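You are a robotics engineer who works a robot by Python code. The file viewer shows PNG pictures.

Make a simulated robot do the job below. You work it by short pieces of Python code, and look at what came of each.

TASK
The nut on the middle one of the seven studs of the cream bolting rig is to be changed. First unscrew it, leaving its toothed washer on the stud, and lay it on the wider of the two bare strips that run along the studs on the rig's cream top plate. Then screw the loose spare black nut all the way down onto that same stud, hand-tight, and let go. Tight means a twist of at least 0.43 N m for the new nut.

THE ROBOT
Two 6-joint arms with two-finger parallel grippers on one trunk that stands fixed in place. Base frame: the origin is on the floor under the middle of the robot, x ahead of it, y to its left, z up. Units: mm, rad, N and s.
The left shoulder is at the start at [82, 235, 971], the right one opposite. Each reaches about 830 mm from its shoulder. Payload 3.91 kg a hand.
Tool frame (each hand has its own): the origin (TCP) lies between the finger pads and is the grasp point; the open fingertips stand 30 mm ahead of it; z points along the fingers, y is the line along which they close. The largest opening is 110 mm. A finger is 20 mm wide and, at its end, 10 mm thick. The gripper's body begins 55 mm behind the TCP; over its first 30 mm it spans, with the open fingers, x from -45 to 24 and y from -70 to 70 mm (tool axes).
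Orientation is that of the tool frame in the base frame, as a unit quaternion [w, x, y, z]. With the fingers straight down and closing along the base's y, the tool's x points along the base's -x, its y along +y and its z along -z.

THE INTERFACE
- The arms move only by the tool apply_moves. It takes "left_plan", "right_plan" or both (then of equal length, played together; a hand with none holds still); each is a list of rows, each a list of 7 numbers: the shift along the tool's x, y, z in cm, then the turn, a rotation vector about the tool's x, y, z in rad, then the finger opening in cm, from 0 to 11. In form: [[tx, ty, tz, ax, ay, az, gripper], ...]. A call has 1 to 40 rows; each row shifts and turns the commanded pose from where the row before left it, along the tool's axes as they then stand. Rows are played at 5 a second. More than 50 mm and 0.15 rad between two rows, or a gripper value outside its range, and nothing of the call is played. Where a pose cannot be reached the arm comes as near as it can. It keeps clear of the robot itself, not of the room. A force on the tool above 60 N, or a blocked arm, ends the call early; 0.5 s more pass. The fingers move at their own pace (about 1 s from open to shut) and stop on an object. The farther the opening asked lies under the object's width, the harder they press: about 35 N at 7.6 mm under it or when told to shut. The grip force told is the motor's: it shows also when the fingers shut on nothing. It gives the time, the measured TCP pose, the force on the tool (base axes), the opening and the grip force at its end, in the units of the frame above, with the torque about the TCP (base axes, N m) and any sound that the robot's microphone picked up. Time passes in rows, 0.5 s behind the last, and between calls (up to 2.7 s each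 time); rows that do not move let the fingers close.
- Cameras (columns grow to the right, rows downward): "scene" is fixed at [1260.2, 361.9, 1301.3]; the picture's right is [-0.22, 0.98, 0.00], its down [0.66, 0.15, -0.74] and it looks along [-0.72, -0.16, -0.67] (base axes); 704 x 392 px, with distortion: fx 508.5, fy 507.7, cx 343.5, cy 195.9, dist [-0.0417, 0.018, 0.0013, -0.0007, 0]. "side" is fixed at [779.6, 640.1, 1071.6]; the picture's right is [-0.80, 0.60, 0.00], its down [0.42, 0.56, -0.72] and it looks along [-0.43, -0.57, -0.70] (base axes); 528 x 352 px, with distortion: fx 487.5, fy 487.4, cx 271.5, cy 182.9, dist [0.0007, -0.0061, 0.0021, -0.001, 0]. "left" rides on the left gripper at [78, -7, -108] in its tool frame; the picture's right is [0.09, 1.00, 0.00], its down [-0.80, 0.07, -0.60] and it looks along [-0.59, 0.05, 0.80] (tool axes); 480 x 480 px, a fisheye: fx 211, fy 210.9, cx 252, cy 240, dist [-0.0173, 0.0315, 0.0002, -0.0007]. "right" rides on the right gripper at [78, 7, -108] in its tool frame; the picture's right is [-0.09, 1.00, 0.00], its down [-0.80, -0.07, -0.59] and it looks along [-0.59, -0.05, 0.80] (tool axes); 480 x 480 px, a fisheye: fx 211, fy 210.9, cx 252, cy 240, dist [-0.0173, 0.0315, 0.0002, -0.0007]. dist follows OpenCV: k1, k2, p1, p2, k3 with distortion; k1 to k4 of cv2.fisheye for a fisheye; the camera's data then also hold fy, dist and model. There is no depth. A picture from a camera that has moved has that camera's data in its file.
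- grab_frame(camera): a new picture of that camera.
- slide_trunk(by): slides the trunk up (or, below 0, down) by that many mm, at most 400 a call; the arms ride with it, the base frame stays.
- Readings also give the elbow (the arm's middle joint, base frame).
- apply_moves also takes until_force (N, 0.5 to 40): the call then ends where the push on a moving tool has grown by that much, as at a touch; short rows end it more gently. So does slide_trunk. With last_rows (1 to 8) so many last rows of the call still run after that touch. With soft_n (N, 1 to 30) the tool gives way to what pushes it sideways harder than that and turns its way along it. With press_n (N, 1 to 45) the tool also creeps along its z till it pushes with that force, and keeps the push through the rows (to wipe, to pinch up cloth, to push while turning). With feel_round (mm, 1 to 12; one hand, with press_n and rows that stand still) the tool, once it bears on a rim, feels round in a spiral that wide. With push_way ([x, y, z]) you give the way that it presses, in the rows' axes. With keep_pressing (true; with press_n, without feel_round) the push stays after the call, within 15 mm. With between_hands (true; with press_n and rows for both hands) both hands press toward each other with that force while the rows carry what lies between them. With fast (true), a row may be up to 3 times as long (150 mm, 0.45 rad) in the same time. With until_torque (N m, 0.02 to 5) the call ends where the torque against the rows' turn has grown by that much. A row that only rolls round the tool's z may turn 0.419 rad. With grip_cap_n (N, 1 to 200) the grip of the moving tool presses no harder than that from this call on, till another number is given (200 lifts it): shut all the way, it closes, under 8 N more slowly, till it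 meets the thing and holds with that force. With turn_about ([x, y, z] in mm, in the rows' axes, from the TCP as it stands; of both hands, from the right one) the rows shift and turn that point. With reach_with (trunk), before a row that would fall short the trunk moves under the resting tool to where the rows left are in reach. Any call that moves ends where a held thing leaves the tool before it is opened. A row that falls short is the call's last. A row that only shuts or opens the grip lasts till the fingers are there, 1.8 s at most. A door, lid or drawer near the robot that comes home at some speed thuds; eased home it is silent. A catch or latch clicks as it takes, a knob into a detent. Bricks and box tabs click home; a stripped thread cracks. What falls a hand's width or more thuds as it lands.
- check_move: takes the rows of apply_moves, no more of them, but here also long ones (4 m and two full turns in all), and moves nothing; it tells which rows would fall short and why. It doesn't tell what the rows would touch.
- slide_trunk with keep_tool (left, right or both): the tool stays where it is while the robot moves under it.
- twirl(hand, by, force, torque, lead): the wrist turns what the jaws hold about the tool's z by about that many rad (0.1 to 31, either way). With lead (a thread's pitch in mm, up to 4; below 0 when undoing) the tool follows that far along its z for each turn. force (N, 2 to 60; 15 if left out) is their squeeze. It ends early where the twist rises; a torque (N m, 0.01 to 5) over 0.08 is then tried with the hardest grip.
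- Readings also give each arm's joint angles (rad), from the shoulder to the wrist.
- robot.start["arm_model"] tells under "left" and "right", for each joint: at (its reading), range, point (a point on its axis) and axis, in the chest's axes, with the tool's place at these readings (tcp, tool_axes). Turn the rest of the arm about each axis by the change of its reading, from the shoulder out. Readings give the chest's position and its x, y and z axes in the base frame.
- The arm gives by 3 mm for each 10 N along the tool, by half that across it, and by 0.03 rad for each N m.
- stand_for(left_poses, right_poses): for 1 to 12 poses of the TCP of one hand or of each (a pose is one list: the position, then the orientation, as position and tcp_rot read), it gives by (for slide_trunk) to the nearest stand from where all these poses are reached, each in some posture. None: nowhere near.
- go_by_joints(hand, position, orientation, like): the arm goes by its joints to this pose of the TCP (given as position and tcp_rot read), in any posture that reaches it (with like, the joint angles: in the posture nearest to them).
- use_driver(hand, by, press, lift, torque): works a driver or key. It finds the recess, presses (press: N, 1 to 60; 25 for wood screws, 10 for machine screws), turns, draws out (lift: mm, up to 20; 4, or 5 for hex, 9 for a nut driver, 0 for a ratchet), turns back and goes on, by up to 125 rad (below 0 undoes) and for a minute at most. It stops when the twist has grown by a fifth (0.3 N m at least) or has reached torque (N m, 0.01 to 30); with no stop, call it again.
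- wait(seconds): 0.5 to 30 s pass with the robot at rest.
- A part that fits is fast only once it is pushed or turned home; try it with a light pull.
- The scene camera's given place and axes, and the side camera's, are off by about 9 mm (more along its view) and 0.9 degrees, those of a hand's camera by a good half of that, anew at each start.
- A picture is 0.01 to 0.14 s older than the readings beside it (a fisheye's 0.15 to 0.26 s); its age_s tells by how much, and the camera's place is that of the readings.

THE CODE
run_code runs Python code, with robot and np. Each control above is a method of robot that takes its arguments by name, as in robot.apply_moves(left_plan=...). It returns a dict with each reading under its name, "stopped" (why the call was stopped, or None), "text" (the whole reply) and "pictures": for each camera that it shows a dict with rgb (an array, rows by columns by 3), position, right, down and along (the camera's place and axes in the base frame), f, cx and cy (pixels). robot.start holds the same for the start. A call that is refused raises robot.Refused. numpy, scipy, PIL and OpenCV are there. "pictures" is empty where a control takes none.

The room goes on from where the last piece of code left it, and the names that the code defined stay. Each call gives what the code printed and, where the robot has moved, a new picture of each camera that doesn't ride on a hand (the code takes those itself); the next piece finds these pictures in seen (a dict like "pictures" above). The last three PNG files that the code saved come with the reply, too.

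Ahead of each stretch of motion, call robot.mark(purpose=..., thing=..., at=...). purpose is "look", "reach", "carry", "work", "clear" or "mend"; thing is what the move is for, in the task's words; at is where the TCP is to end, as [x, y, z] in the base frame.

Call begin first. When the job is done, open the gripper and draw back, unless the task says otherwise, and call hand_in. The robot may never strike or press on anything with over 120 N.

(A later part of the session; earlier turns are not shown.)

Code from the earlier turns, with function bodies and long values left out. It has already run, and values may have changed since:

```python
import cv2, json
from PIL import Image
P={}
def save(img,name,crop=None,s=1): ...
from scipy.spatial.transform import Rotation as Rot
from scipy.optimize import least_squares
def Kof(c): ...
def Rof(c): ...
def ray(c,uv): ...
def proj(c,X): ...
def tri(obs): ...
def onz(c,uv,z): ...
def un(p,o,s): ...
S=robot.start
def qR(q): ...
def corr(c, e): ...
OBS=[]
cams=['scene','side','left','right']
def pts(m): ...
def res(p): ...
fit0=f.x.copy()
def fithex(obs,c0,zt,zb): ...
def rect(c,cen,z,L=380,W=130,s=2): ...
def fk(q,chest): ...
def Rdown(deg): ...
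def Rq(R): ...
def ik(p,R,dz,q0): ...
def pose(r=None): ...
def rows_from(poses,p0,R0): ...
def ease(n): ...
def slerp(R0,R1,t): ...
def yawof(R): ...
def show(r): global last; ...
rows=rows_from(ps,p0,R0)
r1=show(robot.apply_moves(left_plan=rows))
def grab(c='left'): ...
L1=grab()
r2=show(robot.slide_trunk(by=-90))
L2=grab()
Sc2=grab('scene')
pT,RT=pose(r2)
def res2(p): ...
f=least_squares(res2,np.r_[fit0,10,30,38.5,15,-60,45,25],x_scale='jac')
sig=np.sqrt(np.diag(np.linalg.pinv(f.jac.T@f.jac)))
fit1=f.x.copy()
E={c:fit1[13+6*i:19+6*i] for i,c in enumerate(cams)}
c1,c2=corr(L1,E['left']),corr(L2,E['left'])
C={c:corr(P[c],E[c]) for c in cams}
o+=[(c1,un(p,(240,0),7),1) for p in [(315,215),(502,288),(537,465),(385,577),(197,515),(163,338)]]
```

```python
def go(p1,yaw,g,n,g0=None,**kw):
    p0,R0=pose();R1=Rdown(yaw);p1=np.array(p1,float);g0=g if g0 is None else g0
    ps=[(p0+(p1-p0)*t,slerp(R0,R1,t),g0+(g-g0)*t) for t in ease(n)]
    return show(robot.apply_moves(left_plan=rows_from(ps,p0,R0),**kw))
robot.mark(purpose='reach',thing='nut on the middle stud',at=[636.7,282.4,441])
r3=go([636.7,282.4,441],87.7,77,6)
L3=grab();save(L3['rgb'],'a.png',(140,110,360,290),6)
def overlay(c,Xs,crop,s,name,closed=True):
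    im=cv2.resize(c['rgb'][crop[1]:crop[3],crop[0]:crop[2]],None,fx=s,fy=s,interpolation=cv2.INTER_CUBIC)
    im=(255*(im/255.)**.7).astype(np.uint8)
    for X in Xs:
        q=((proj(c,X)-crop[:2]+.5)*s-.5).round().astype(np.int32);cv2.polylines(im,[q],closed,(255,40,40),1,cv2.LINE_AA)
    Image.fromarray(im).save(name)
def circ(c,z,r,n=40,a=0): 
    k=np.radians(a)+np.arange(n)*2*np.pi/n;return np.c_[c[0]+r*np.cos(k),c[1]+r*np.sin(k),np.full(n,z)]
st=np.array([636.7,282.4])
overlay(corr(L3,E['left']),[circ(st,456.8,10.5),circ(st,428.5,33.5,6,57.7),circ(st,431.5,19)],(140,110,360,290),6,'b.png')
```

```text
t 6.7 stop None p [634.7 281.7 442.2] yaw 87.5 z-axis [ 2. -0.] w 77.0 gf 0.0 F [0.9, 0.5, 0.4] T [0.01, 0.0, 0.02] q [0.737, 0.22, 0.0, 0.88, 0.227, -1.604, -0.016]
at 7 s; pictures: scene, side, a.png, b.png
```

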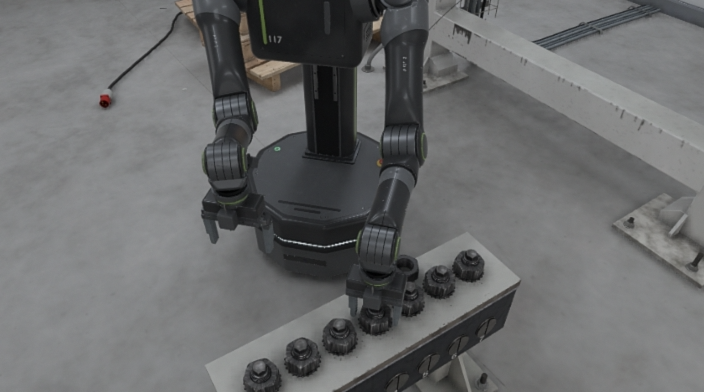

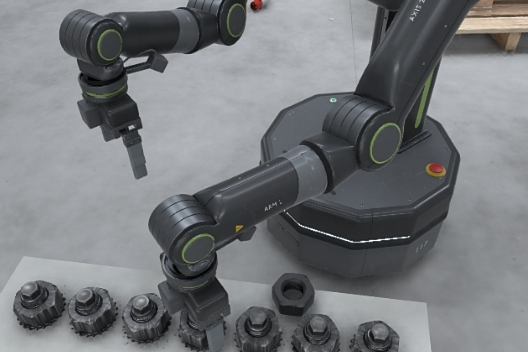

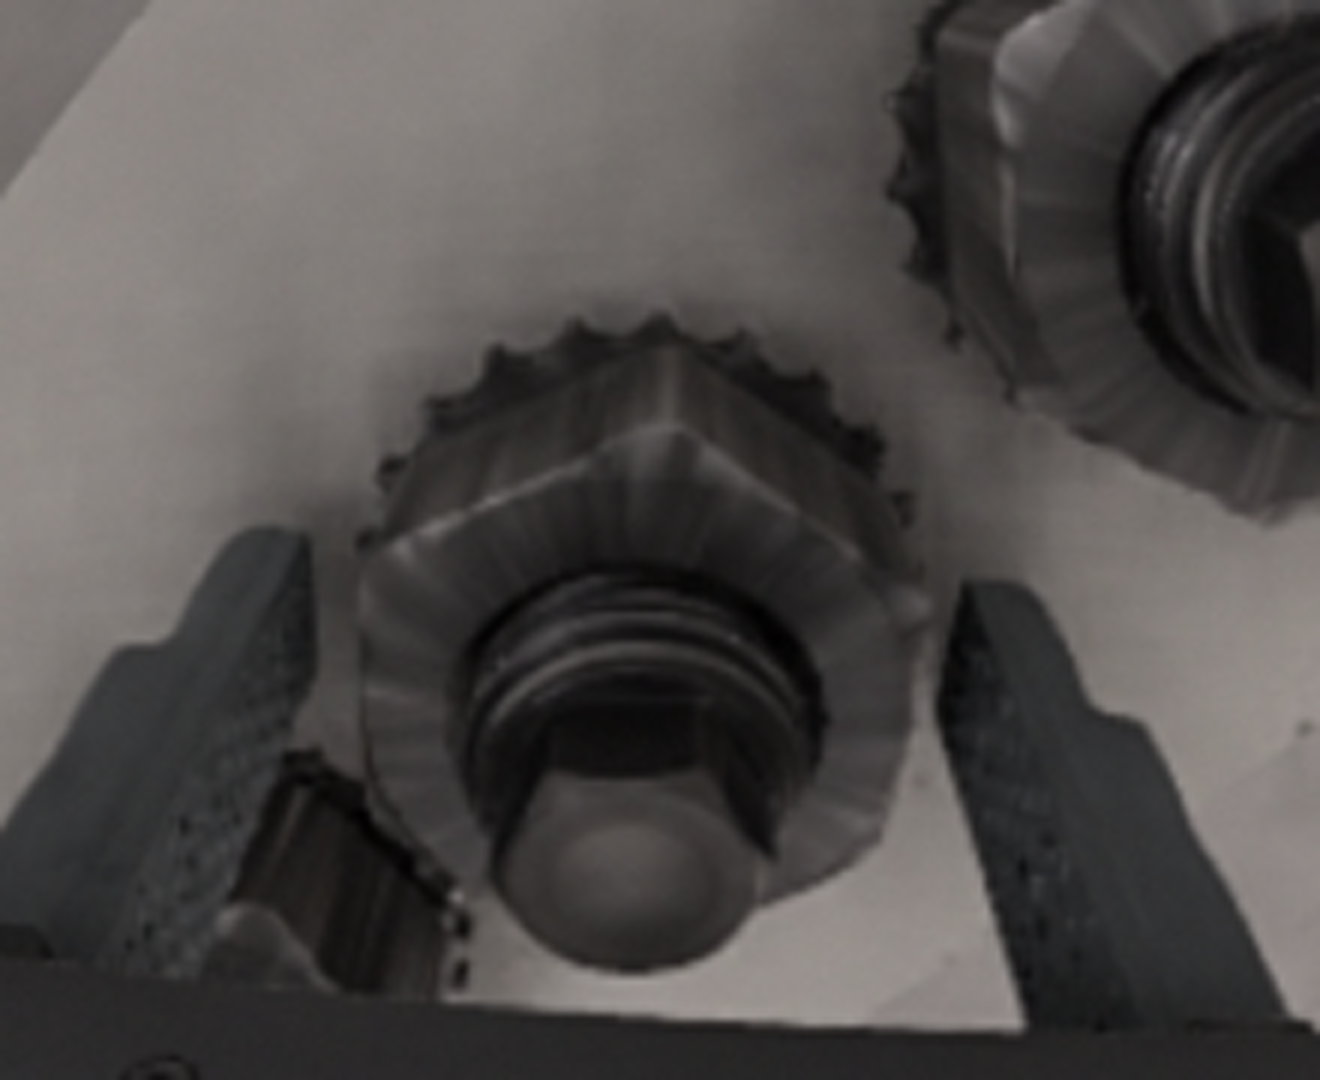

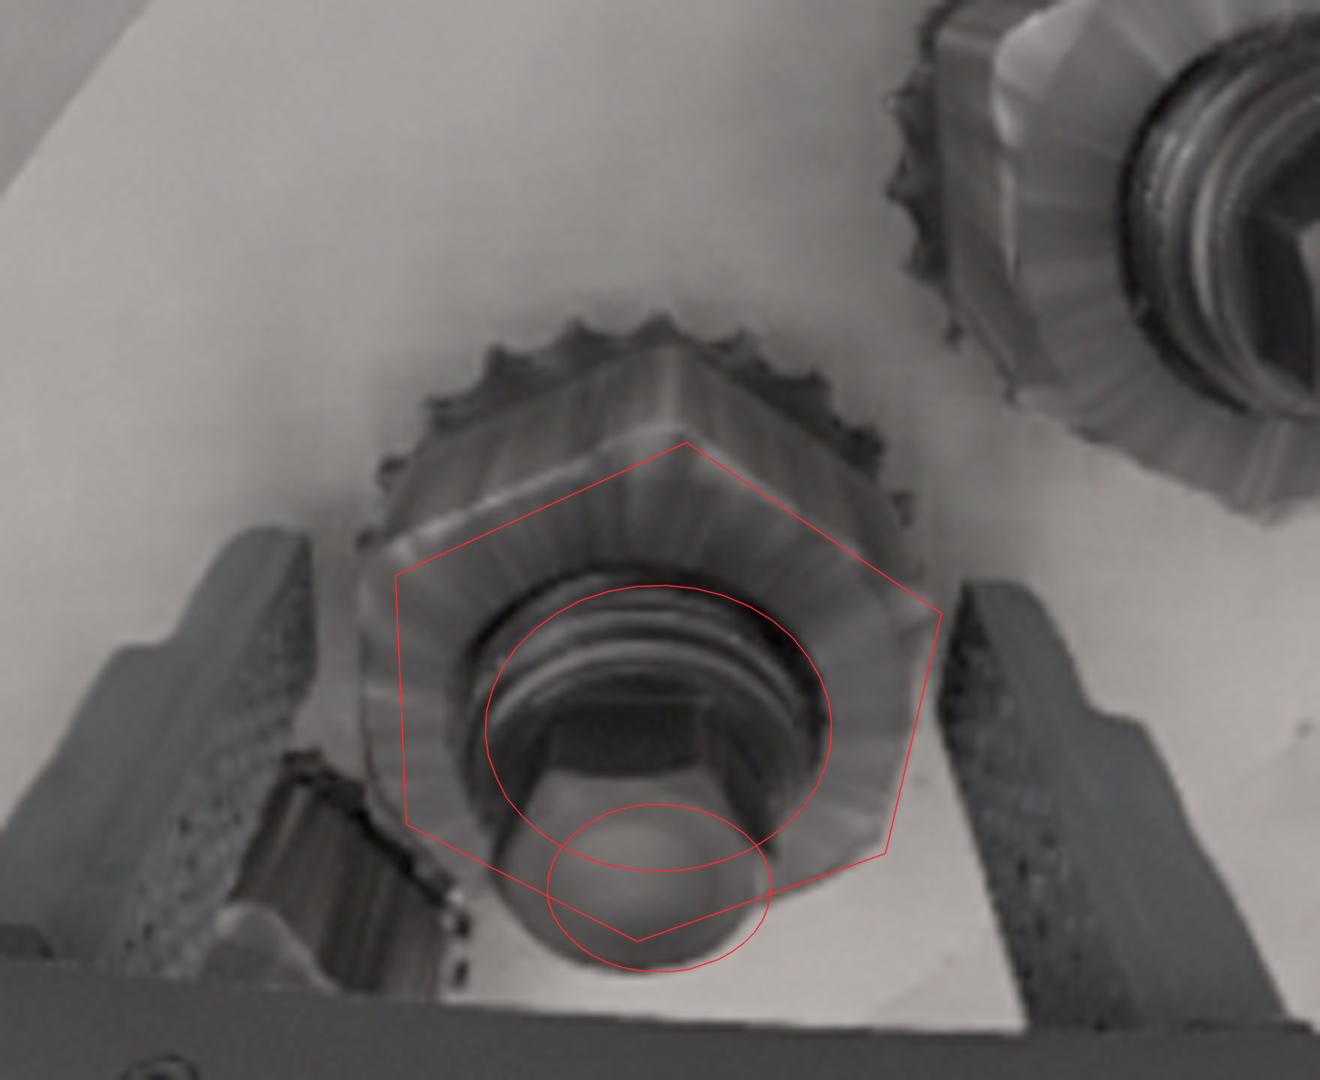

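```python
for r,c in ((S,P['left']),(r1,L1),(r2,L2),(r3,L3)):
    p,R=pose(r);print(R.T@(c['position']-p),np.round((Rof(c)@R).ravel()*1000))
def intool(c,r):
    p,R=pose(r);d=dict(c);d['position']=R.T@(c['position']-p)
    for k in('right','down','along'): d[k]=R.T@c[k]
    return d
c3=corr(L3,E['left'])
def fitcirc(c,uvs,z):
    X=np.array([onz(c,uv,z)[:2] for uv in uvs])
    f=least_squares(lambda p:np.linalg.norm(X-p[:2],axis=1)-p[2],np.r_[X.mean(0),15]);return f.x,f.fun
U=lambda L:[un(p,(140,110),6) for p in L]
for z in (429,431.5,434): print(z,fitcirc(c3,U([(640,565),(560,580),(490,635),(460,710),(470,775),(730,590),(790,640),(824,710),(812,775)]),z)[0])
for z in (454,456.8,459): print(z,fitcirc(c3,U([(635,778),(497,868),(530,930),(630,972),(720,948),(760,885),(715,800),(550,800)]),z)[0])
for z in (398,401): print(z,fitcirc(c3,U([(657,314),(574,320),(493,347),(427,402),(378,465),(357,540),(746,333),(826,374),(883,432),(914,497)]),z)[0])
for z in (426,428.5): print([onz(c3,uv,z) for uv in U([(671,425),(372,562),(925,603),(880,842),(378,800)])])
print(pose())
```

```text
[  76.52   -8.33 -108.11] [  88.  996.   -3. -800.   69. -596. -593.   55.  803.]
[  77.69   -8.09 -108.46] [  87.  996.    0. -802.   70. -593. -591.   51.  805.]
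[  77.06   -6.8  -109.25] [  88.  996.   -0. -802.   70. -594. -591.   52.  805.]
[  78.55   -9.27 -108.56] [  85.  996.   -1. -802.   68. -593. -591.   51.  805.]
429 [637.53 280.43  20.43]
431.5 [635.82 280.4   19.99]
434 [634.12 280.37  19.55]
454 [637.82 279.83  12.42]
456.8 [635.38 279.8   12.04]
459 [633.46 279.78  11.74]
398 [636.41 280.09  37.96]
401 [634.82 280.07  37.18]
[array([602.37, 282.3 , 426.  ]), array([618.58, 251.1 , 426.  ]), array([621.32, 310.83, 426.  ]), array([654.86, 310.55, 426.  ]), array([650.64, 249.08, 426.  ])]
[array([601.44, 282.23, 428.5 ]), array([617.31, 251.69, 428.5 ]), array([620.  , 310.16, 428.5 ]), array([652.83, 309.89, 428.5 ]), array([648.7 , 249.71, 428.5 ])]
(array([634.7, 281.7, 442.2]), array([[-1.  ,  0.04,  0.  ],
       [ 0.04,  1.  , -0.  ],
       [-0.  ,  0.  , -1.  ]]))
at 7 s; pictures: none, as the robot has not moved
```

```python
NOM=dict(L2);NOM['position']=np.array([77.7,-7.0,-108.2])
Rn=np.array([[.0872,.9962,0],[-.802,.0702,-.5932],[-.5909,.0517,.8051]]);uu,_,vv=np.linalg.svd(Rn);Rn=uu@vv
NOM['right'],NOM['down'],NOM['along']=Rn
def toolpose(c,r):
    p,R=pose(r);Rc=Rof(c).T@Rn;R=slerp(R,Rot.from_matrix(Rc).as_matrix(),.5)
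    return (p+c['position']-R@NOM['position'])/2,R
def place(ct,p,R,rgb=None):
    d=dict(ct);d['position']=p+R@ct['position']
    for k in('right','down','along'): d[k]=R@ct[k]
    if rgb is not None:d['rgb']=rgb
    return d
LP=[(P['left'],S),(L1,r1),(L2,r2),(L3,r3)];TP=[toolpose(*a) for a in LP];print([t[0] for t in TP])
Sc3=seen['scene']
U5=lambda L:[un(p,(90,60),5) for p in L]
CIR=[(3,0,U([(640,565),(560,580),(490,635),(460,710),(470,775),(730,590),(790,640),(824,710),(812,775)])),
(3,1,U([(635,778),(497,868),(530,930),(630,972),(720,948),(760,885),(715,800),(550,800)])),
(3,2,U([(657,314),(574,320),(493,347),(427,402),(378,465),(357,540),(746,333),(826,374),(883,432),(914,497)])),
(2,0,U5([(810,540),(735,568),(698,640),(720,705),(885,572),(919,640),(900,700)])),
(2,1,U5([(810,637),(737,700),(808,767),(881,705)])),
(2,2,U5([(821,416),(769,419),(719,436),(680,468),(648,508),(632,554),(631,600),(874,428),(920,455),(953,489),(974,528)])),
(1,0,U5([(805,444),(730,515),(880,520)])),
(1,2,U5([(811,363),(774,365),(739,378),(710,401),(688,430),(677,463),(674,499),(849,371),(883,389),(907,414),(923,443)]))]
def res3(p):
    D=pts(p[:13]);E={c:p[13+6*i:19+6*i] for i,c in enumerate(cams)};r=[]
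    a,zf,w,sx,sz,y1,y2=p[37:44];dp=p[44:56].reshape(4,3);zc=[p[56],p[2],p[57]];rc=p[58:61]
    ct=corr(NOM,E['left']);cl=[place(ct,TP[i][0]+dp[i],TP[i][1]) for i in range(4)]
    for cn,c,n,uv in OBS:
        cc=cl[[k for k in range(4) if LP[k][0] is c][0]] if cn=='left' else corr(c,E[cn])
        r+=list((proj(cc,D[n])[0]-uv)/0.6)
    for cn in cams:
        k=1 if cn in('scene','side') else .55
        r+=list(E[cn][:3]/(k*np.array([5,5,8])))+list(E[cn][3:]/(k*0.009))
    T=[((a,-w,zf),(507,88)),((a,w,zf),(1053,133)),((-a,w,zf),(1029,248)),((-a,-w,zf),(515,205)),((sx,-y1,sz),(114,517)),((sx,y1,sz),(1414,592)),((sx,-y2,sz),(382,557)),((sx,y2,sz),(1163,600))]
    for i,(X,uv) in enumerate(T): r+=list((proj(ct,np.array(X))[0]-un(uv,(90,180),5))/(.6 if i<2 else 1.2 if i<4 else .4))
    c=corr(Sc2,E['scene'])
    for X,uv in [((-a,-w-4.5,zf),(265,582)),((-a,w+4.5,zf),(702,675))]: r+=list((proj(c,TP[2][0]+dp[2]+TP[2][1]@np.array(X))[0]-un(uv,(325,240),10))/.6)
    p_,R_=TP[0][0]+dp[0],TP[0][1]
    for X,uv in [((-a,-59.5,zf),(166,678)),((-a,59.5,zf),(757,753))]: r+=list((proj(c,p_+R_@np.array(X))[0]-un(uv,(410,70),10))/.8)
    c=corr(P['side'],E['side'])
    for X,uv in [((-a,-55,zf),(110,606)),((a,-55,zf),(172,572)),((-a,55,zf),(543,895))]: r+=list((proj(c,p_+R_@np.array(X))[0]-un(uv,(365,30),6))/1.2)
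    r+=[(a-10)/1,(zf-30)/.7,(w-38.5)/.4]+list(dp.ravel()/.6)
    for k,j,uvs in CIR: r+=[(np.linalg.norm(onz(cl[k],uv,zc[j])[:2]-p[:2])-rc[j])/.5 for uv in uvs]
    return np.array(r)
f=least_squares(res3,np.r_[fit1,np.zeros(12),431,400,20,12,37],x_scale='jac');cov=np.linalg.pinv(f.jac.T@f.jac);sig=np.sqrt(np.diag(cov))
print(f.x[:13],sig[:13],f.cost);print(f.x[13:37].reshape(4,6)*[1,1,1,57.3,57.3,57.3],f.x[37:44],f.x[44:56],f.x[56:])
fit2=f.x.copy();E={c:fit2[13+6*i:19+6*i] for i,c in enumerate(cams)};CT=corr(NOM,E['left'])
pn=TP[3][0]+fit2[53:56];print('tcp',pn,'stud-tcp',fit2[:3]-pn,[np.sqrt(cov[i,i]+cov[53+i,53+i]-2*cov[i,53+i]) for i in range(3)])
st=fit2[:2].copy();c3=place(CT,pn,TP[3][1],L3['rgb'])
# thread crests on the near side
for uv in U([(640,590),(640,612),(640,648)]):
    d=ray(c3,uv)
    for rr in (18,19.5):
        t=(st[0]-rr-c3['position'][0])/d[0];print(rr,c3['position']+t*d)
overlay(c3,[circ(st,fit2[2],fit2[59]),circ(st,428.5,34.6,6,57.7),circ(st,fit2[56],fit2[58])],(140,110,360,290),6,'b.png')
overlay(c3,[],(280,80,420,210),9,'a.png')
```

```text
[array([357.27, 393.34, 718.22]), array([638.47, 277.65, 596.02]), array([638.54, 278.5 , 506.24]), array([634.23, 280.58, 442.38])]
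[636.83 281.97 457.69   2.36  85.94 398.24 337.49 341.61  93.31  84.24
 493.79 323.15 427.73] [0.57 0.44 1.08 0.   0.24 1.51 1.25 1.05 0.67 1.2  0.77 0.65 1.51] 53.08205907194605
[[ 2.82 -3.06  7.32 -0.59  0.46 -0.13]
 [ 0.26 -1.5  -6.51  0.09 -0.24 -0.05]
 [ 3.66  0.27  6.12  0.05 -0.58 -0.06]
 [-0.04 -1.63 -0.57 -0.05 -0.04  0.14]] [  9.8   29.89  39.01  23.39 -64.04  45.08  24.76] [ 0.64  0.15  0.35 -1.04  0.42 -0.15 -0.55 -1.05  0.27  1.08  0.44 -0.48] [433.86 401.92  19.64  11.74  36.66]
tcp [635.31 281.02 441.91] stud-tcp [ 1.52  0.96 15.78] [np.float64(0.5509800793639861), np.float64(0.30309367591575825), np.float64(1.0571492547785937)]
18 [618.83 281.67 435.41]
19.5 [617.33 281.66 438.25]
18 [618.83 281.73 439.89]
19.5 [617.33 281.72 442.61]
18 [618.83 281.83 446.63]
19.5 [617.33 281.81 449.18]
at 7 s; pictures: b.png, a.png
```

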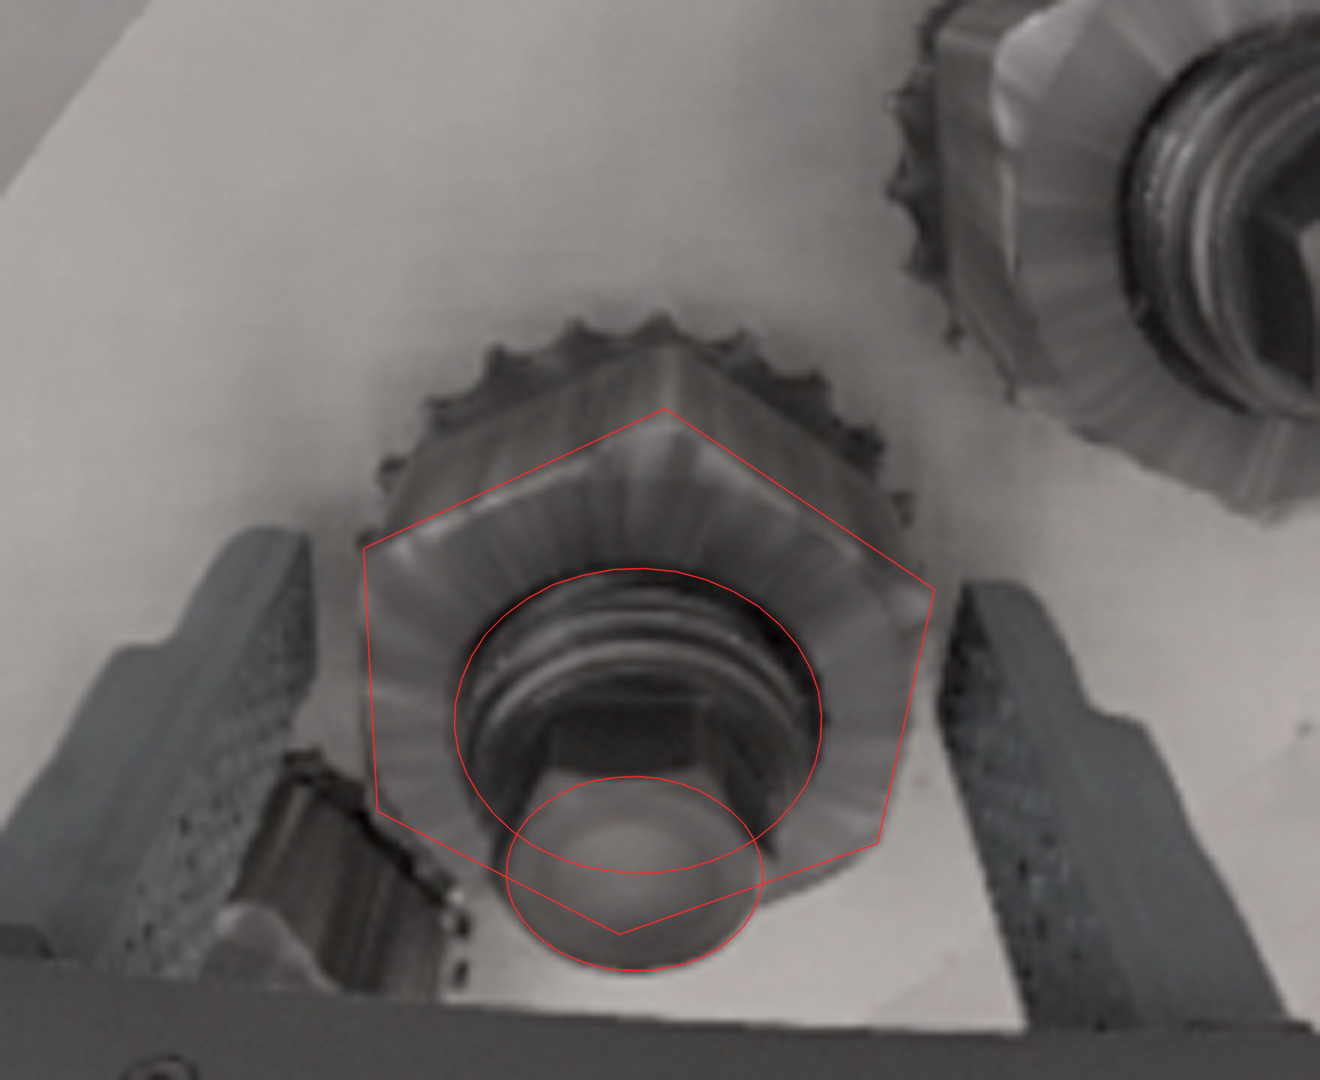

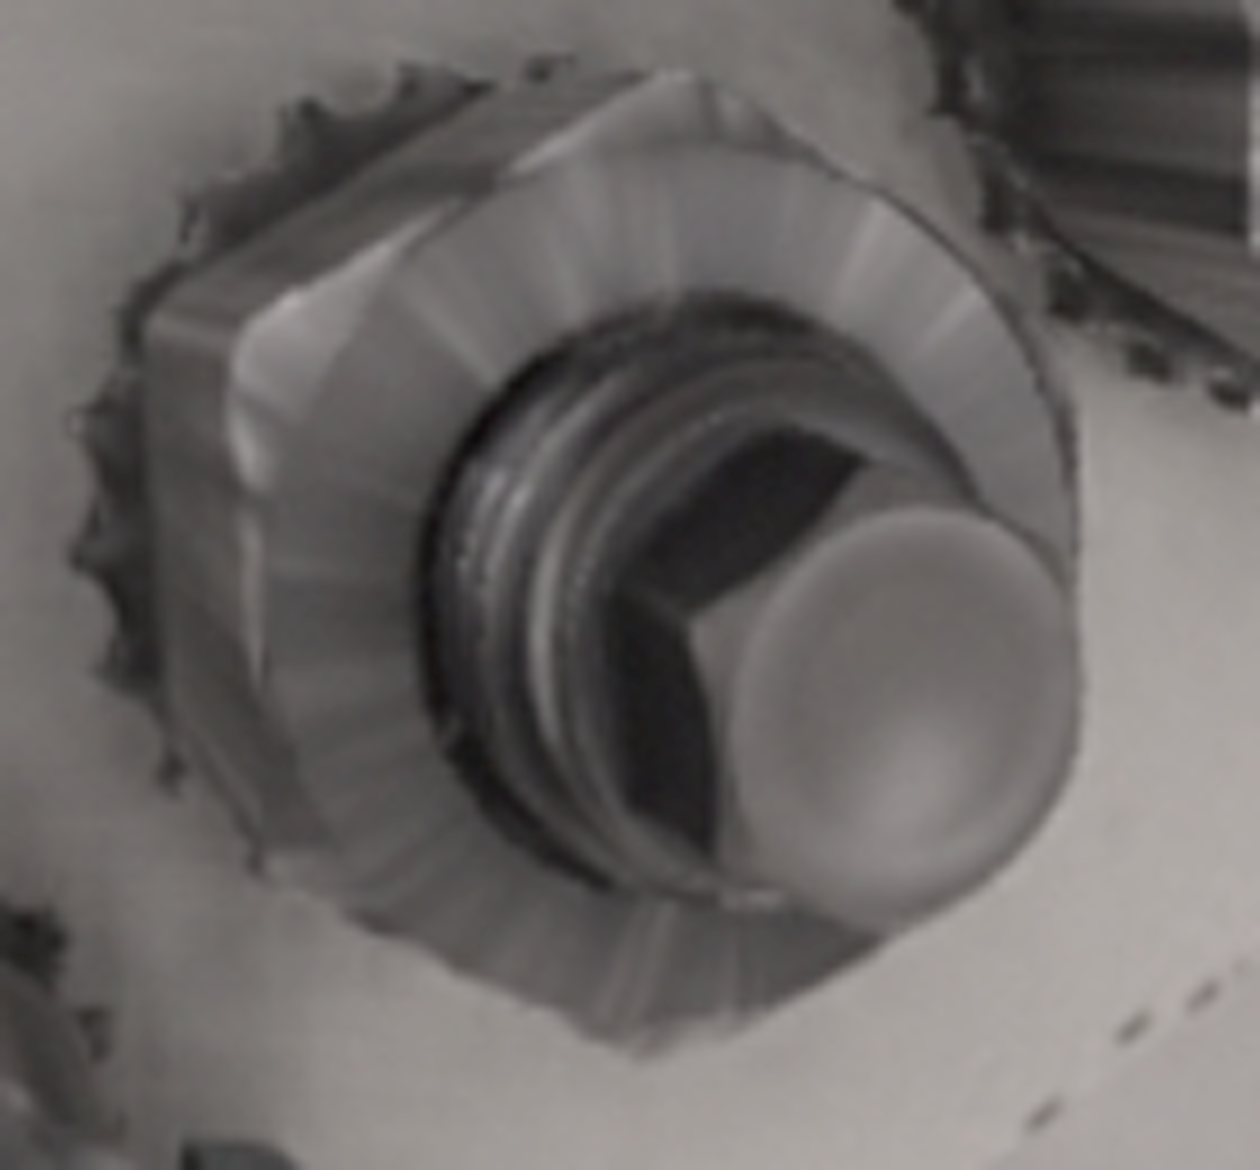

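```python
p,R=pose()
d=R.T@np.array([1.4,0.9,-0.5])/10
robot.mark(purpose='reach',thing='nut on the middle stud',at=[636.8,282,441.4])
r4=show(robot.apply_moves(left_plan=[[*map(float,d),0,0,0,7.7],[0,0,0,0,0,0,5.0]]))
print(r4['text'])
L4=grab()
print(robot.check_move(left_plan=[[0,0,-0.024,0,0,-0.374,5.0]]*7+[[0,0,0,0,0,0.4028,7.4]]*13)['text'])
def toolov(L,Xs,name,crop=(140,110,360,290),s=5):
    c=dict(CT);c['rgb']=L['rgb'];overlay(c,Xs,crop,s,name)
toolov(L4,[circ((0,0),441.4-457.7,11.74),circ((0,0),441.4-433.9,19.64),circ((0,0),441.4-430.5,34.3,6,0)],'a.png')
```

```text
t 8.0 stop None p [636.7 283.3 440.2] yaw 87.5 z-axis [0. 2.] w 59.8 gf 34.4 F [-0.5, 1.4, 0.1] T [-0.03, 0.04, -0.01] q [0.744, 0.222, 0.0, 0.862, 0.227, -1.595, -0.019]
time_s: 8.0
left_position: [636.7, 283.3, 440.2]
left_tcp_rot: [0.0, 0.022, 1.0, 0.001]
left_wrist_force: [-0.5, 1.4, 0.1]
left_wrist_torque: [-0.03, 0.04, -0.01]
left_width: 59.8
left_finger_force: 34.4
left_joint angles: [0.744, 0.222, 0.0, 0.862, 0.227, -1.595, -0.019]
left_elbow: [344.6, 281.2, 645.2]
right_position: [598.9, -7.5, 556.1]
right_tcp_rot: [-0.002, 0.0, 1.0, -0.001]
right_wrist_force: [0.1, -0.2, -0.4]
right_wrist_torque: [0.01, 0.0, -0.02]
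right_width: 109.9
right_finger_force: 0.1
right_joint angles: [0.862, -0.279, 0.0, 1.1, -0.113, -1.927, 0.356]
right_elbow: [335.5, -107.0, 668.0]
left joints allow a turn about the tool's z of: [2.967, -2.967]
trunk travel left (down, up): [-376.0, 564.0]
chest position: [3.8, 1.3, 879.9]
chest axes: [[1.0, 0.0002, -0.0051], [-0.0002, 1.0, -0.0013], [0.0051, 0.0013, 1.0]]
every row is in reach
at 8 s; pictures: scene, side, a.png
```

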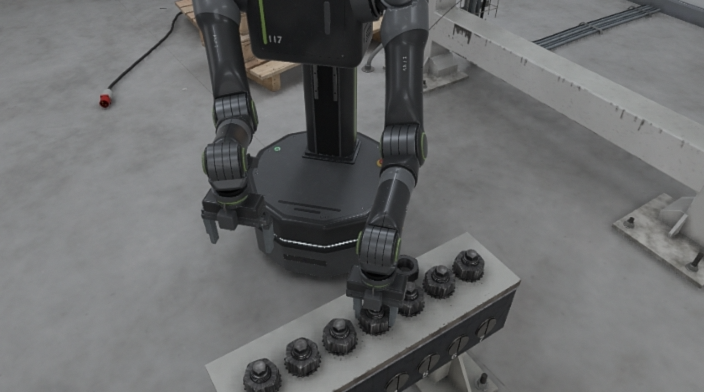

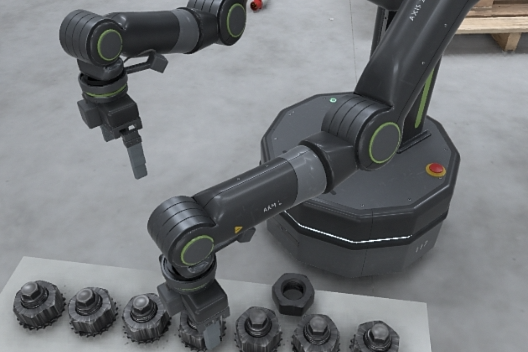

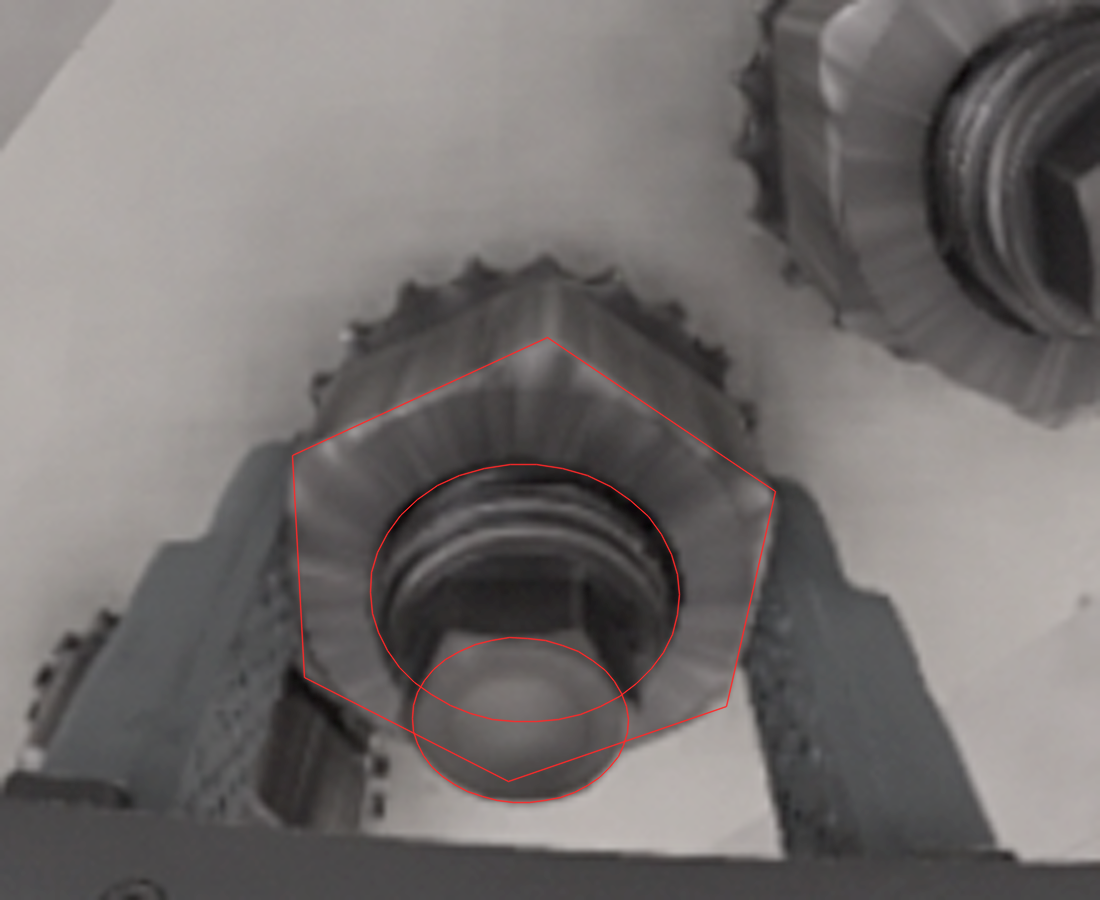

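```python
robot.mark(purpose='work',thing='nut on the middle stud (unscrew)',at=[636.8,282,480])
def roll(angs,g,lead=4.0): return [[0,0,float(a/(2*np.pi)*lead/10),0,0,float(a),g/10] for a in angs]
angs=-np.array([.1,.2,.3,.4,.41,.41,.41,.388])
try:
    r5=show(robot.apply_moves(left_plan=roll(angs,50),until_torque=2.5));print(r5['text'])
    L5=grab()
    toolov(L5,[circ((0,0),443.1-457.7,11.74),circ((0,0),441.4-433.9,19.64),circ((0,0),441.4-430.5,34.3,6,0)],'a.png')
except robot.Refused as e: print('refused',e)
```

```text
t 10.1 stop None p [635.5 283.  443.3] yaw -122.6 z-axis [-2.5 -1.4] w 59.8 gf 33.5 F [-3.2, 0.0, -0.1] T [-0.06, -0.12, -0.09] q [0.74, 0.223, 0.0, 0.873, 0.23, -1.604, 2.599]
time_s: 10.1
left_position: [635.5, 283.0, 443.3]
left_tcp_rot: [0.001, 0.96, -0.281, -0.001]
left_wrist_force: [-3.2, 0.0, -0.1]
left_wrist_torque: [-0.06, -0.12, -0.09]
left_width: 59.8
left_finger_force: 33.5
left_joint angles: [0.74, 0.223, 0.0, 0.873, 0.23, -1.604, 2.599]
left_elbow: [340.9, 287.3, 643.3]
right_position: [598.7, -7.1, 556.1]
right_tcp_rot: [-0.002, 0.0, 1.0, -0.001]
right_wrist_force: [-0.4, -0.1, 0.1]
right_wrist_torque: [0.02, 0.01, 0.01]
right_width: 109.9
right_finger_force: 0.1
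right_joint angles: [0.862, -0.279, 0.0, 1.098, -0.113, -1.927, 0.356]
right_elbow: [335.5, -107.0, 668.0]
left joints allow a turn about the tool's z of: [5.585, -0.349]
trunk travel left (down, up): [-376.0, 564.0]
chest position: [3.5, 1.3, 879.9]
chest axes: [[1.0, 0.0, -0.0048], [0.0, 1.0, -0.0014], [0.0048, 0.0014, 1.0]]
at 10 s; pictures: scene, side, a.png
```

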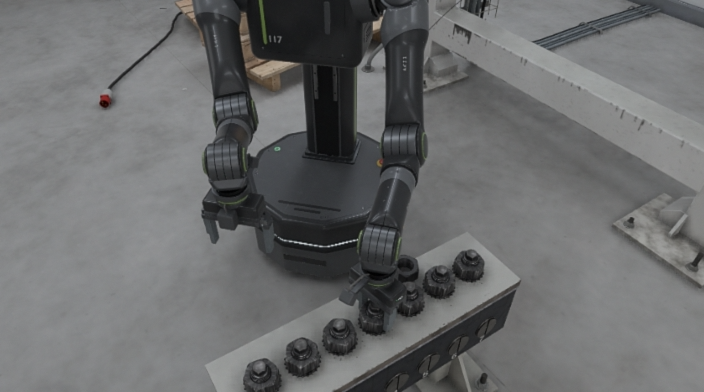

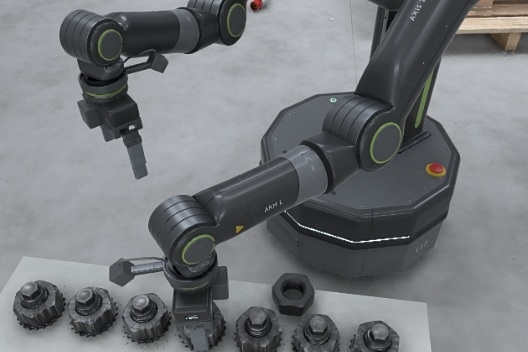

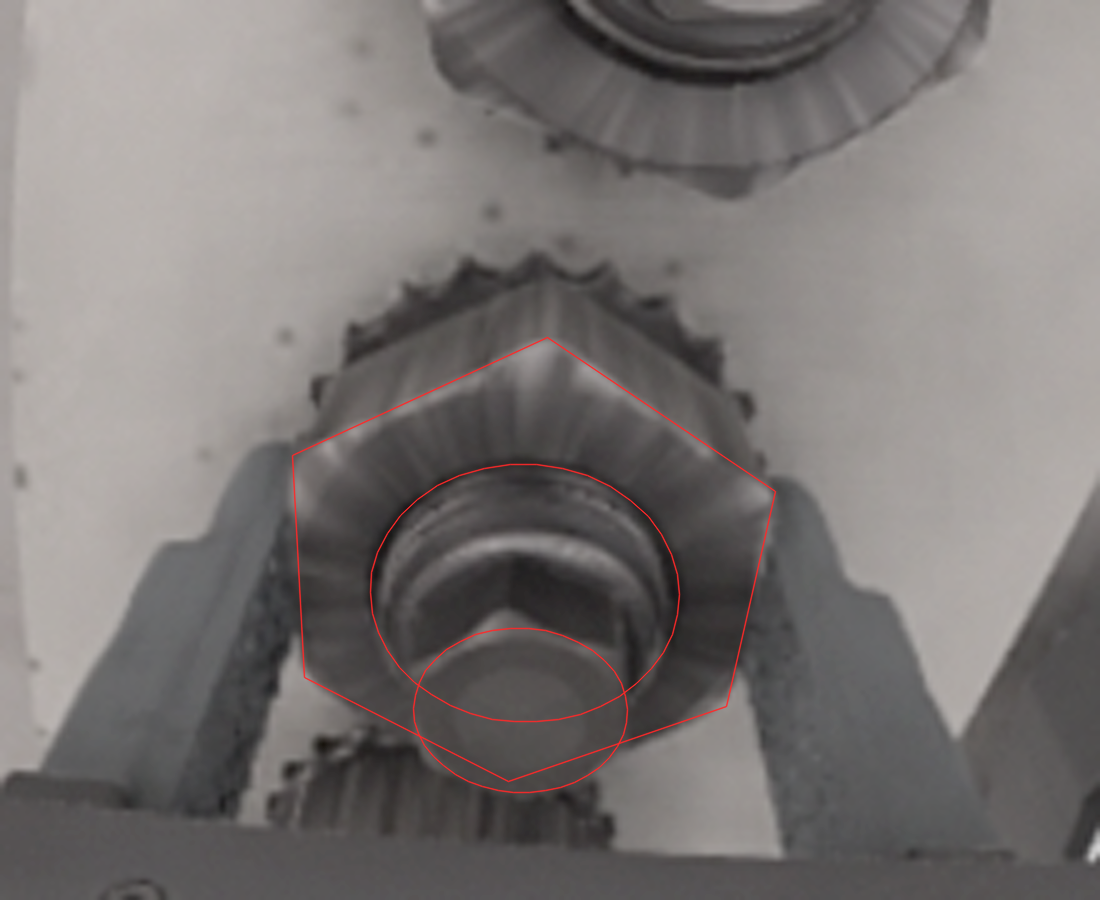

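```python
STK=np.array([.22]+[.3997]*12+[.22]);STK*=np.radians(300)/STK.sum()
r6=show(robot.apply_moves(left_plan=[[0,0,0,0,0,0,7.4]]+roll(STK,74,0),until_torque=0.4))
L6=grab()
toolov(L6,[circ((0,0),443.1-457.7,11.74),circ((0,0),441.4-433.9,19.64),circ((0,0),441.4-430.5,34.3,6,0)],'a.png')
```

```text
t 13.7 stop None p [636.  282.4 443.5] yaw -62.7 z-axis [-0.9  3.9] w 73.6 gf 0.0 F [-0.5, -0.5, 0.9] T [-0.01, 0.0, 0.0] q [0.745, 0.223, 0.0, 0.867, 0.225, -1.606, -2.639]
at 14 s; pictures: scene, side, a.png
```

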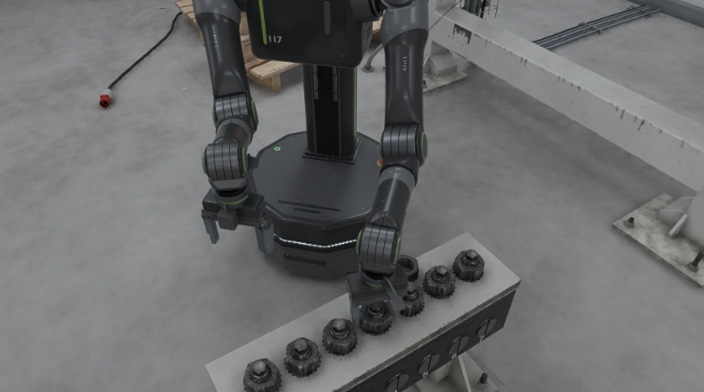

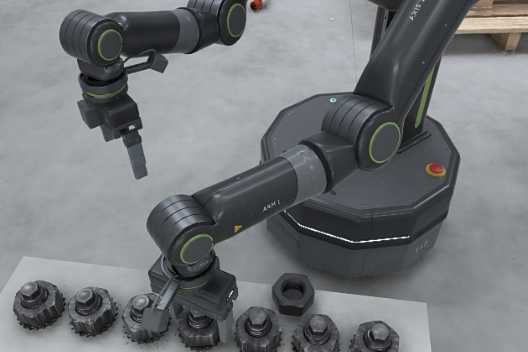

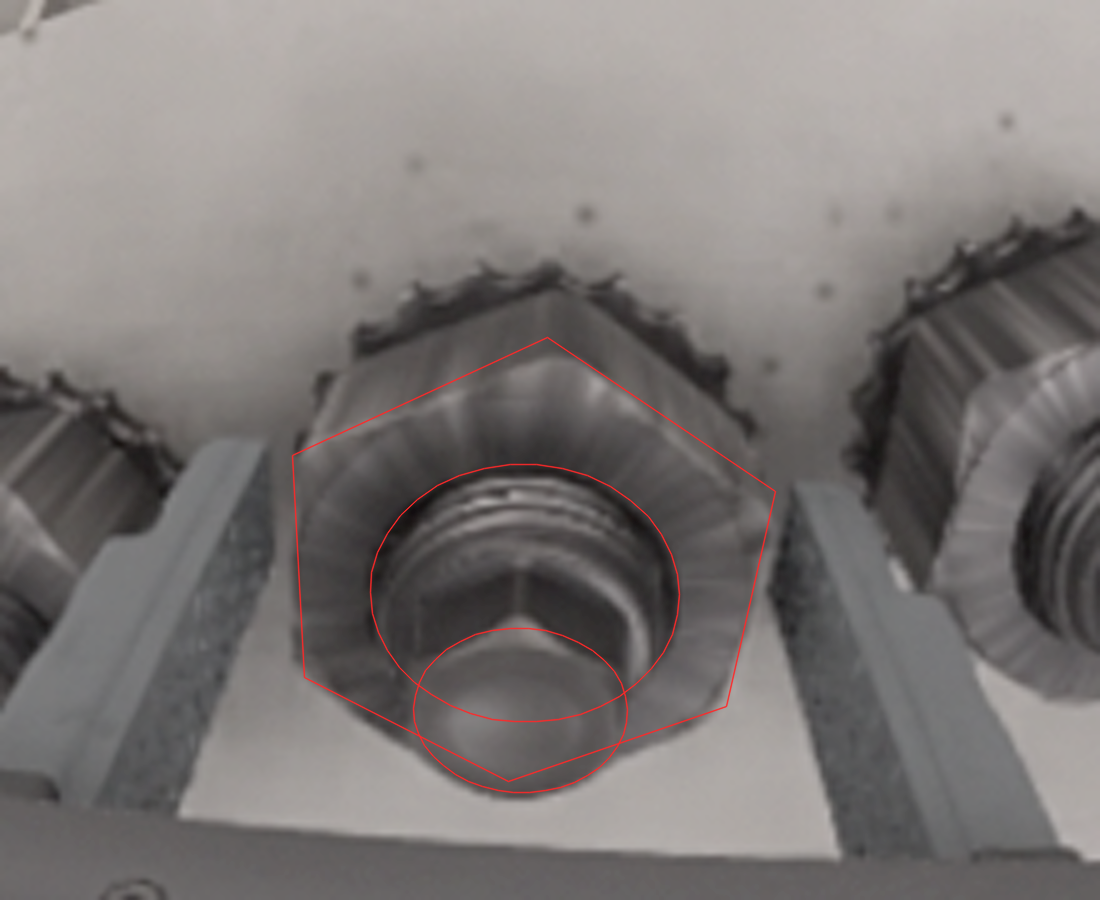

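```python
turned=150
SH=[[0,0,0,0,0,0,5.0]];OP=[[0,0,0,0,0,0,7.4]]
def snd(r):
    s=[l for l in r['text'].split('\n') if not l.startswith(('left_','right_','time','trunk','chest','left joints'))]
    if s: print('   ',s)
r=show(robot.apply_moves(left_plan=SH+roll(-STK,50),until_torque=1.5));snd(r);turned+=300
if r['stopped'] is None and abs(r['left_wrist_force'][2])<5 and abs(r['left_width']-59.8)<1:
    r=show(robot.apply_moves(left_plan=OP+roll(STK,74,0)+SH+roll(-STK,50)));snd(r);turned+=300
def nutov(name='a.png'):
    L=grab();toolov(L,[circ((0,0),441.4+turned/90-457.7,11.74),circ((0,0),441.4-433.9,19.64),circ((0,0),441.4-430.5,34.3,6,0)],name);return L
L=nutov();print(turned)
```

```text
t 17.8 stop None p [637.3 283.6 447. ] yaw -122.4 z-axis [ 3.8 -1.1] w 59.6 gf 35.0 F [-3.8, -0.1, -0.6] T [-0.22, -0.16, -0.06] q [0.74, 0.225, 0.0, 0.887, 0.23, -1.613, 2.602]
t 25.6 stop None p [637.2 282.1 450.5] yaw -122.6 z-axis [ 1.9 -0.6] w 59.6 gf 35.2 F [-0.5, -0.7, 0.7] T [0.04, -0.32, -0.08] q [0.744, 0.227, 0.0, 0.897, 0.232, -1.627, 2.602]
750
at 26 s; pictures: scene, side, a.png
```

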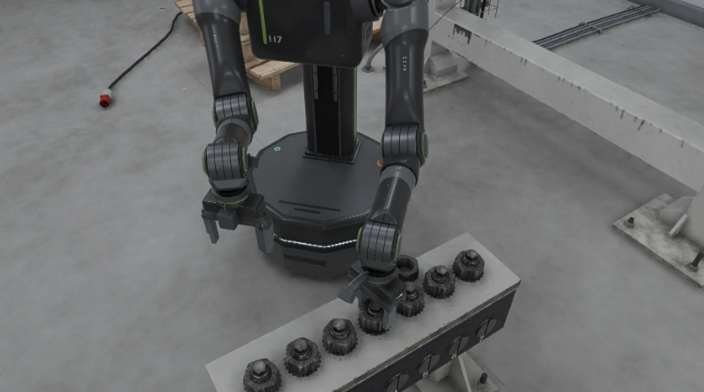

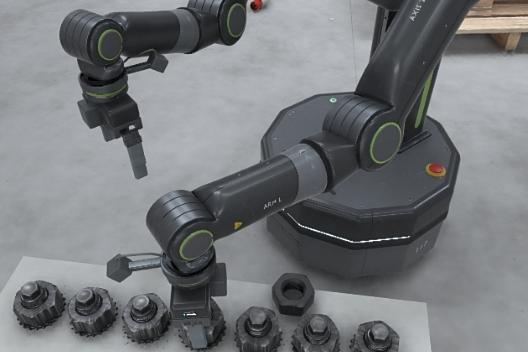

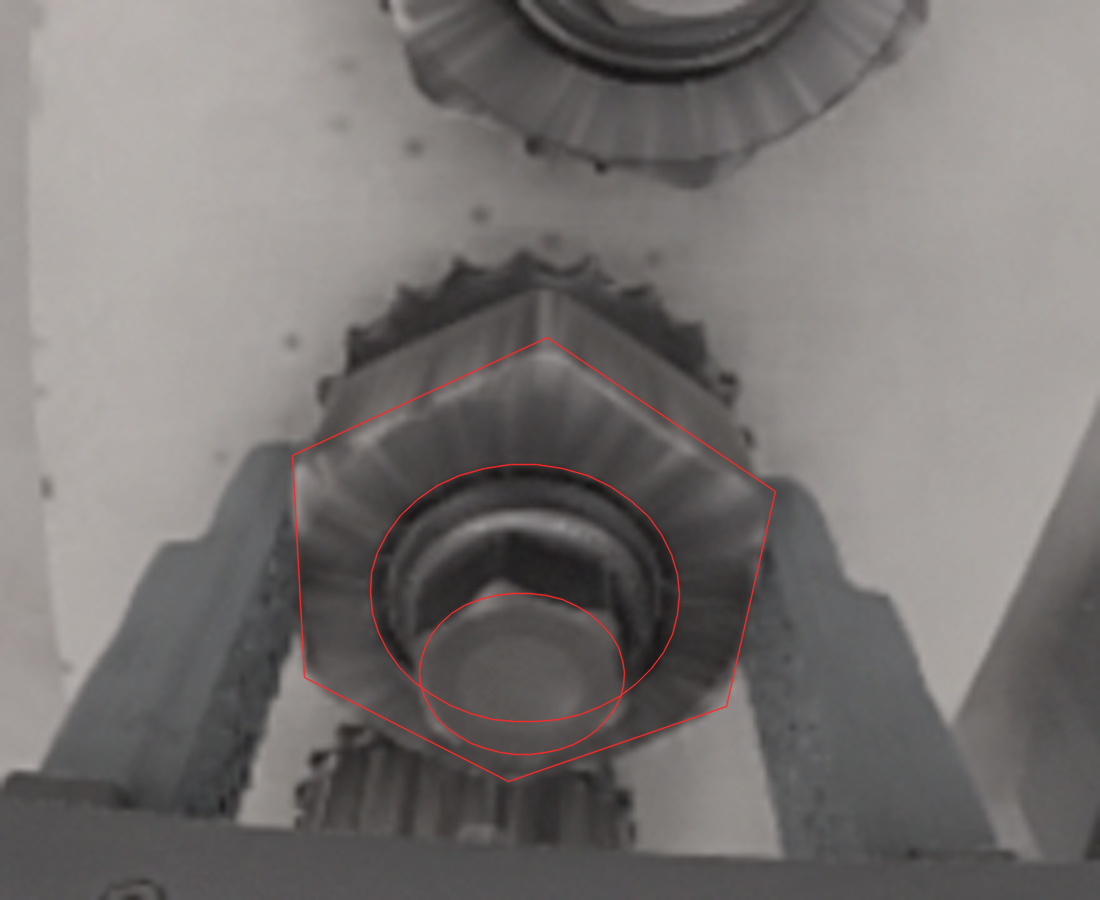

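```python
log=[]
def cyc(n):
    global turned
    for i in range(n):
        r=show(robot.apply_moves(left_plan=OP+roll(STK,74,0)+SH+roll(-STK,50)));snd(r);turned+=300;log.append((turned,r))
        F=np.array(r['left_wrist_force']);T=r['left_wrist_torque']
        if r['stopped'] or abs(F[2])>2.8 or np.hypot(*F[:2])>10 or abs(r['left_width']-59.7)>1 or abs(T[2])>.3: print('break');break
cyc(5)
L=nutov();print(turned)
```

```text
t 33.5 stop None p [637.2 283.3 453.5] yaw -122.6 z-axis [4.4 0.8] w 59.6 gf 34.9 F [0.1, 0.2, -2.2] T [0.09, 0.17, -0.09] q [0.738, 0.227, 0.0, 0.916, 0.232, -1.641, 2.606]
t 41.3 stop None p [636.8 283.3 457.4] yaw -122.5 z-axis [-1.4  2.5] w 59.6 gf 35.2 F [2.0, -1.0, -0.8] T [-0.01, 0.27, -0.06] q [0.744, 0.229, 0.0, 0.918, 0.234, -1.653, 2.609]
t 49.2 stop None p [635.8 282.9 462.3] yaw -122.4 z-axis [ 3.8 -1.1] w 59.6 gf 35.2 F [-3.1, -0.7, -1.4] T [0.01, -0.09, -0.09] q [0.74, 0.23, 0.0, 0.939, 0.234, -1.665, 2.615]
t 57.0 stop None p [636.6 282.6 465.3] yaw -122.4 z-axis [ 0. -0.] w 59.6 gf 35.0 F [-3.8, -0.4, -1.2] T [-0.16, -0.12, -0.08] q [0.744, 0.232, 0.0, 0.941, 0.237, -1.676, 2.615]
t 64.7 stop None p [638.2 282.3 469.1] yaw -122.5 z-axis [ 3.3 -3. ] w 59.6 gf 35.3 F [1.1, -2.0, -1.2] T [-0.2, -0.23, -0.04] q [0.742, 0.236, 0.0, 0.962, 0.241, -1.688, 2.618]
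2250
at 65 s; pictures: scene, side, a.png
```

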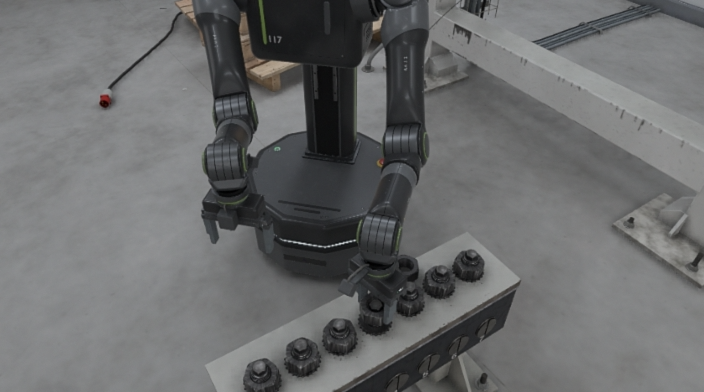

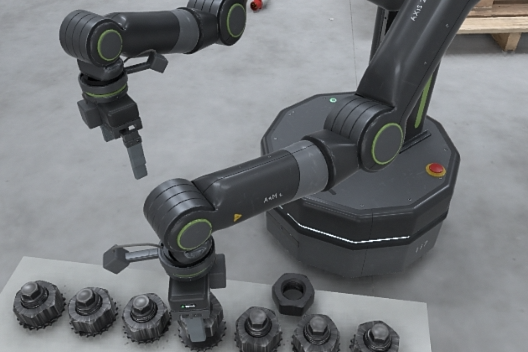

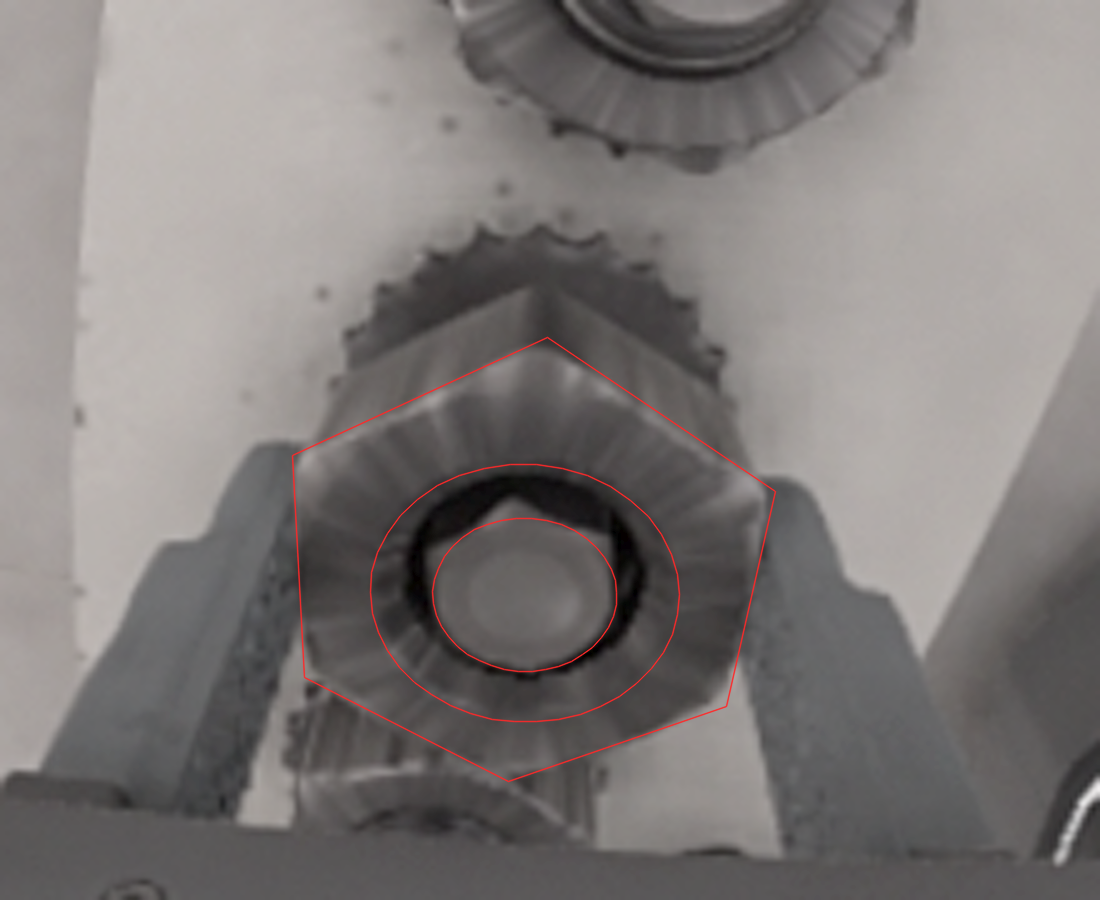

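```python
def cyc(n,back=1.0):
    global turned
    for i in range(n):
        r=show(robot.apply_moves(left_plan=OP+roll(STK,74,back)+SH+roll(-STK,50)));snd(r);turned+=300;log.append((turned,r))
        F=np.array(r['left_wrist_force']);T=r['left_wrist_torque']
        if r['stopped'] or abs(F[2])>2.8 or np.hypot(*F[:2])>10 or abs(r['left_width']-59.7)>1 or abs(T[2])>.3 or (T[2]>-.03 and np.hypot(T[0],T[1])<.08): print('break');break
cyc(4)
L=nutov();print(turned)
save(grab('scene')['rgb'],'c.png',(325,250,435,345),10)
```

```text
t 72.3 stop None p [637.5 282.6 471.8] yaw -122.7 z-axis [ 3.8 -1.1] w 59.6 gf 34.9 F [1.9, -2.6, -4.7] T [0.0, -0.26, -0.04] q [0.742, 0.236, 0.0, 0.969, 0.241, -1.695, 2.615]
break
2550
at 72 s; pictures: scene, side, a.png, c.png
```

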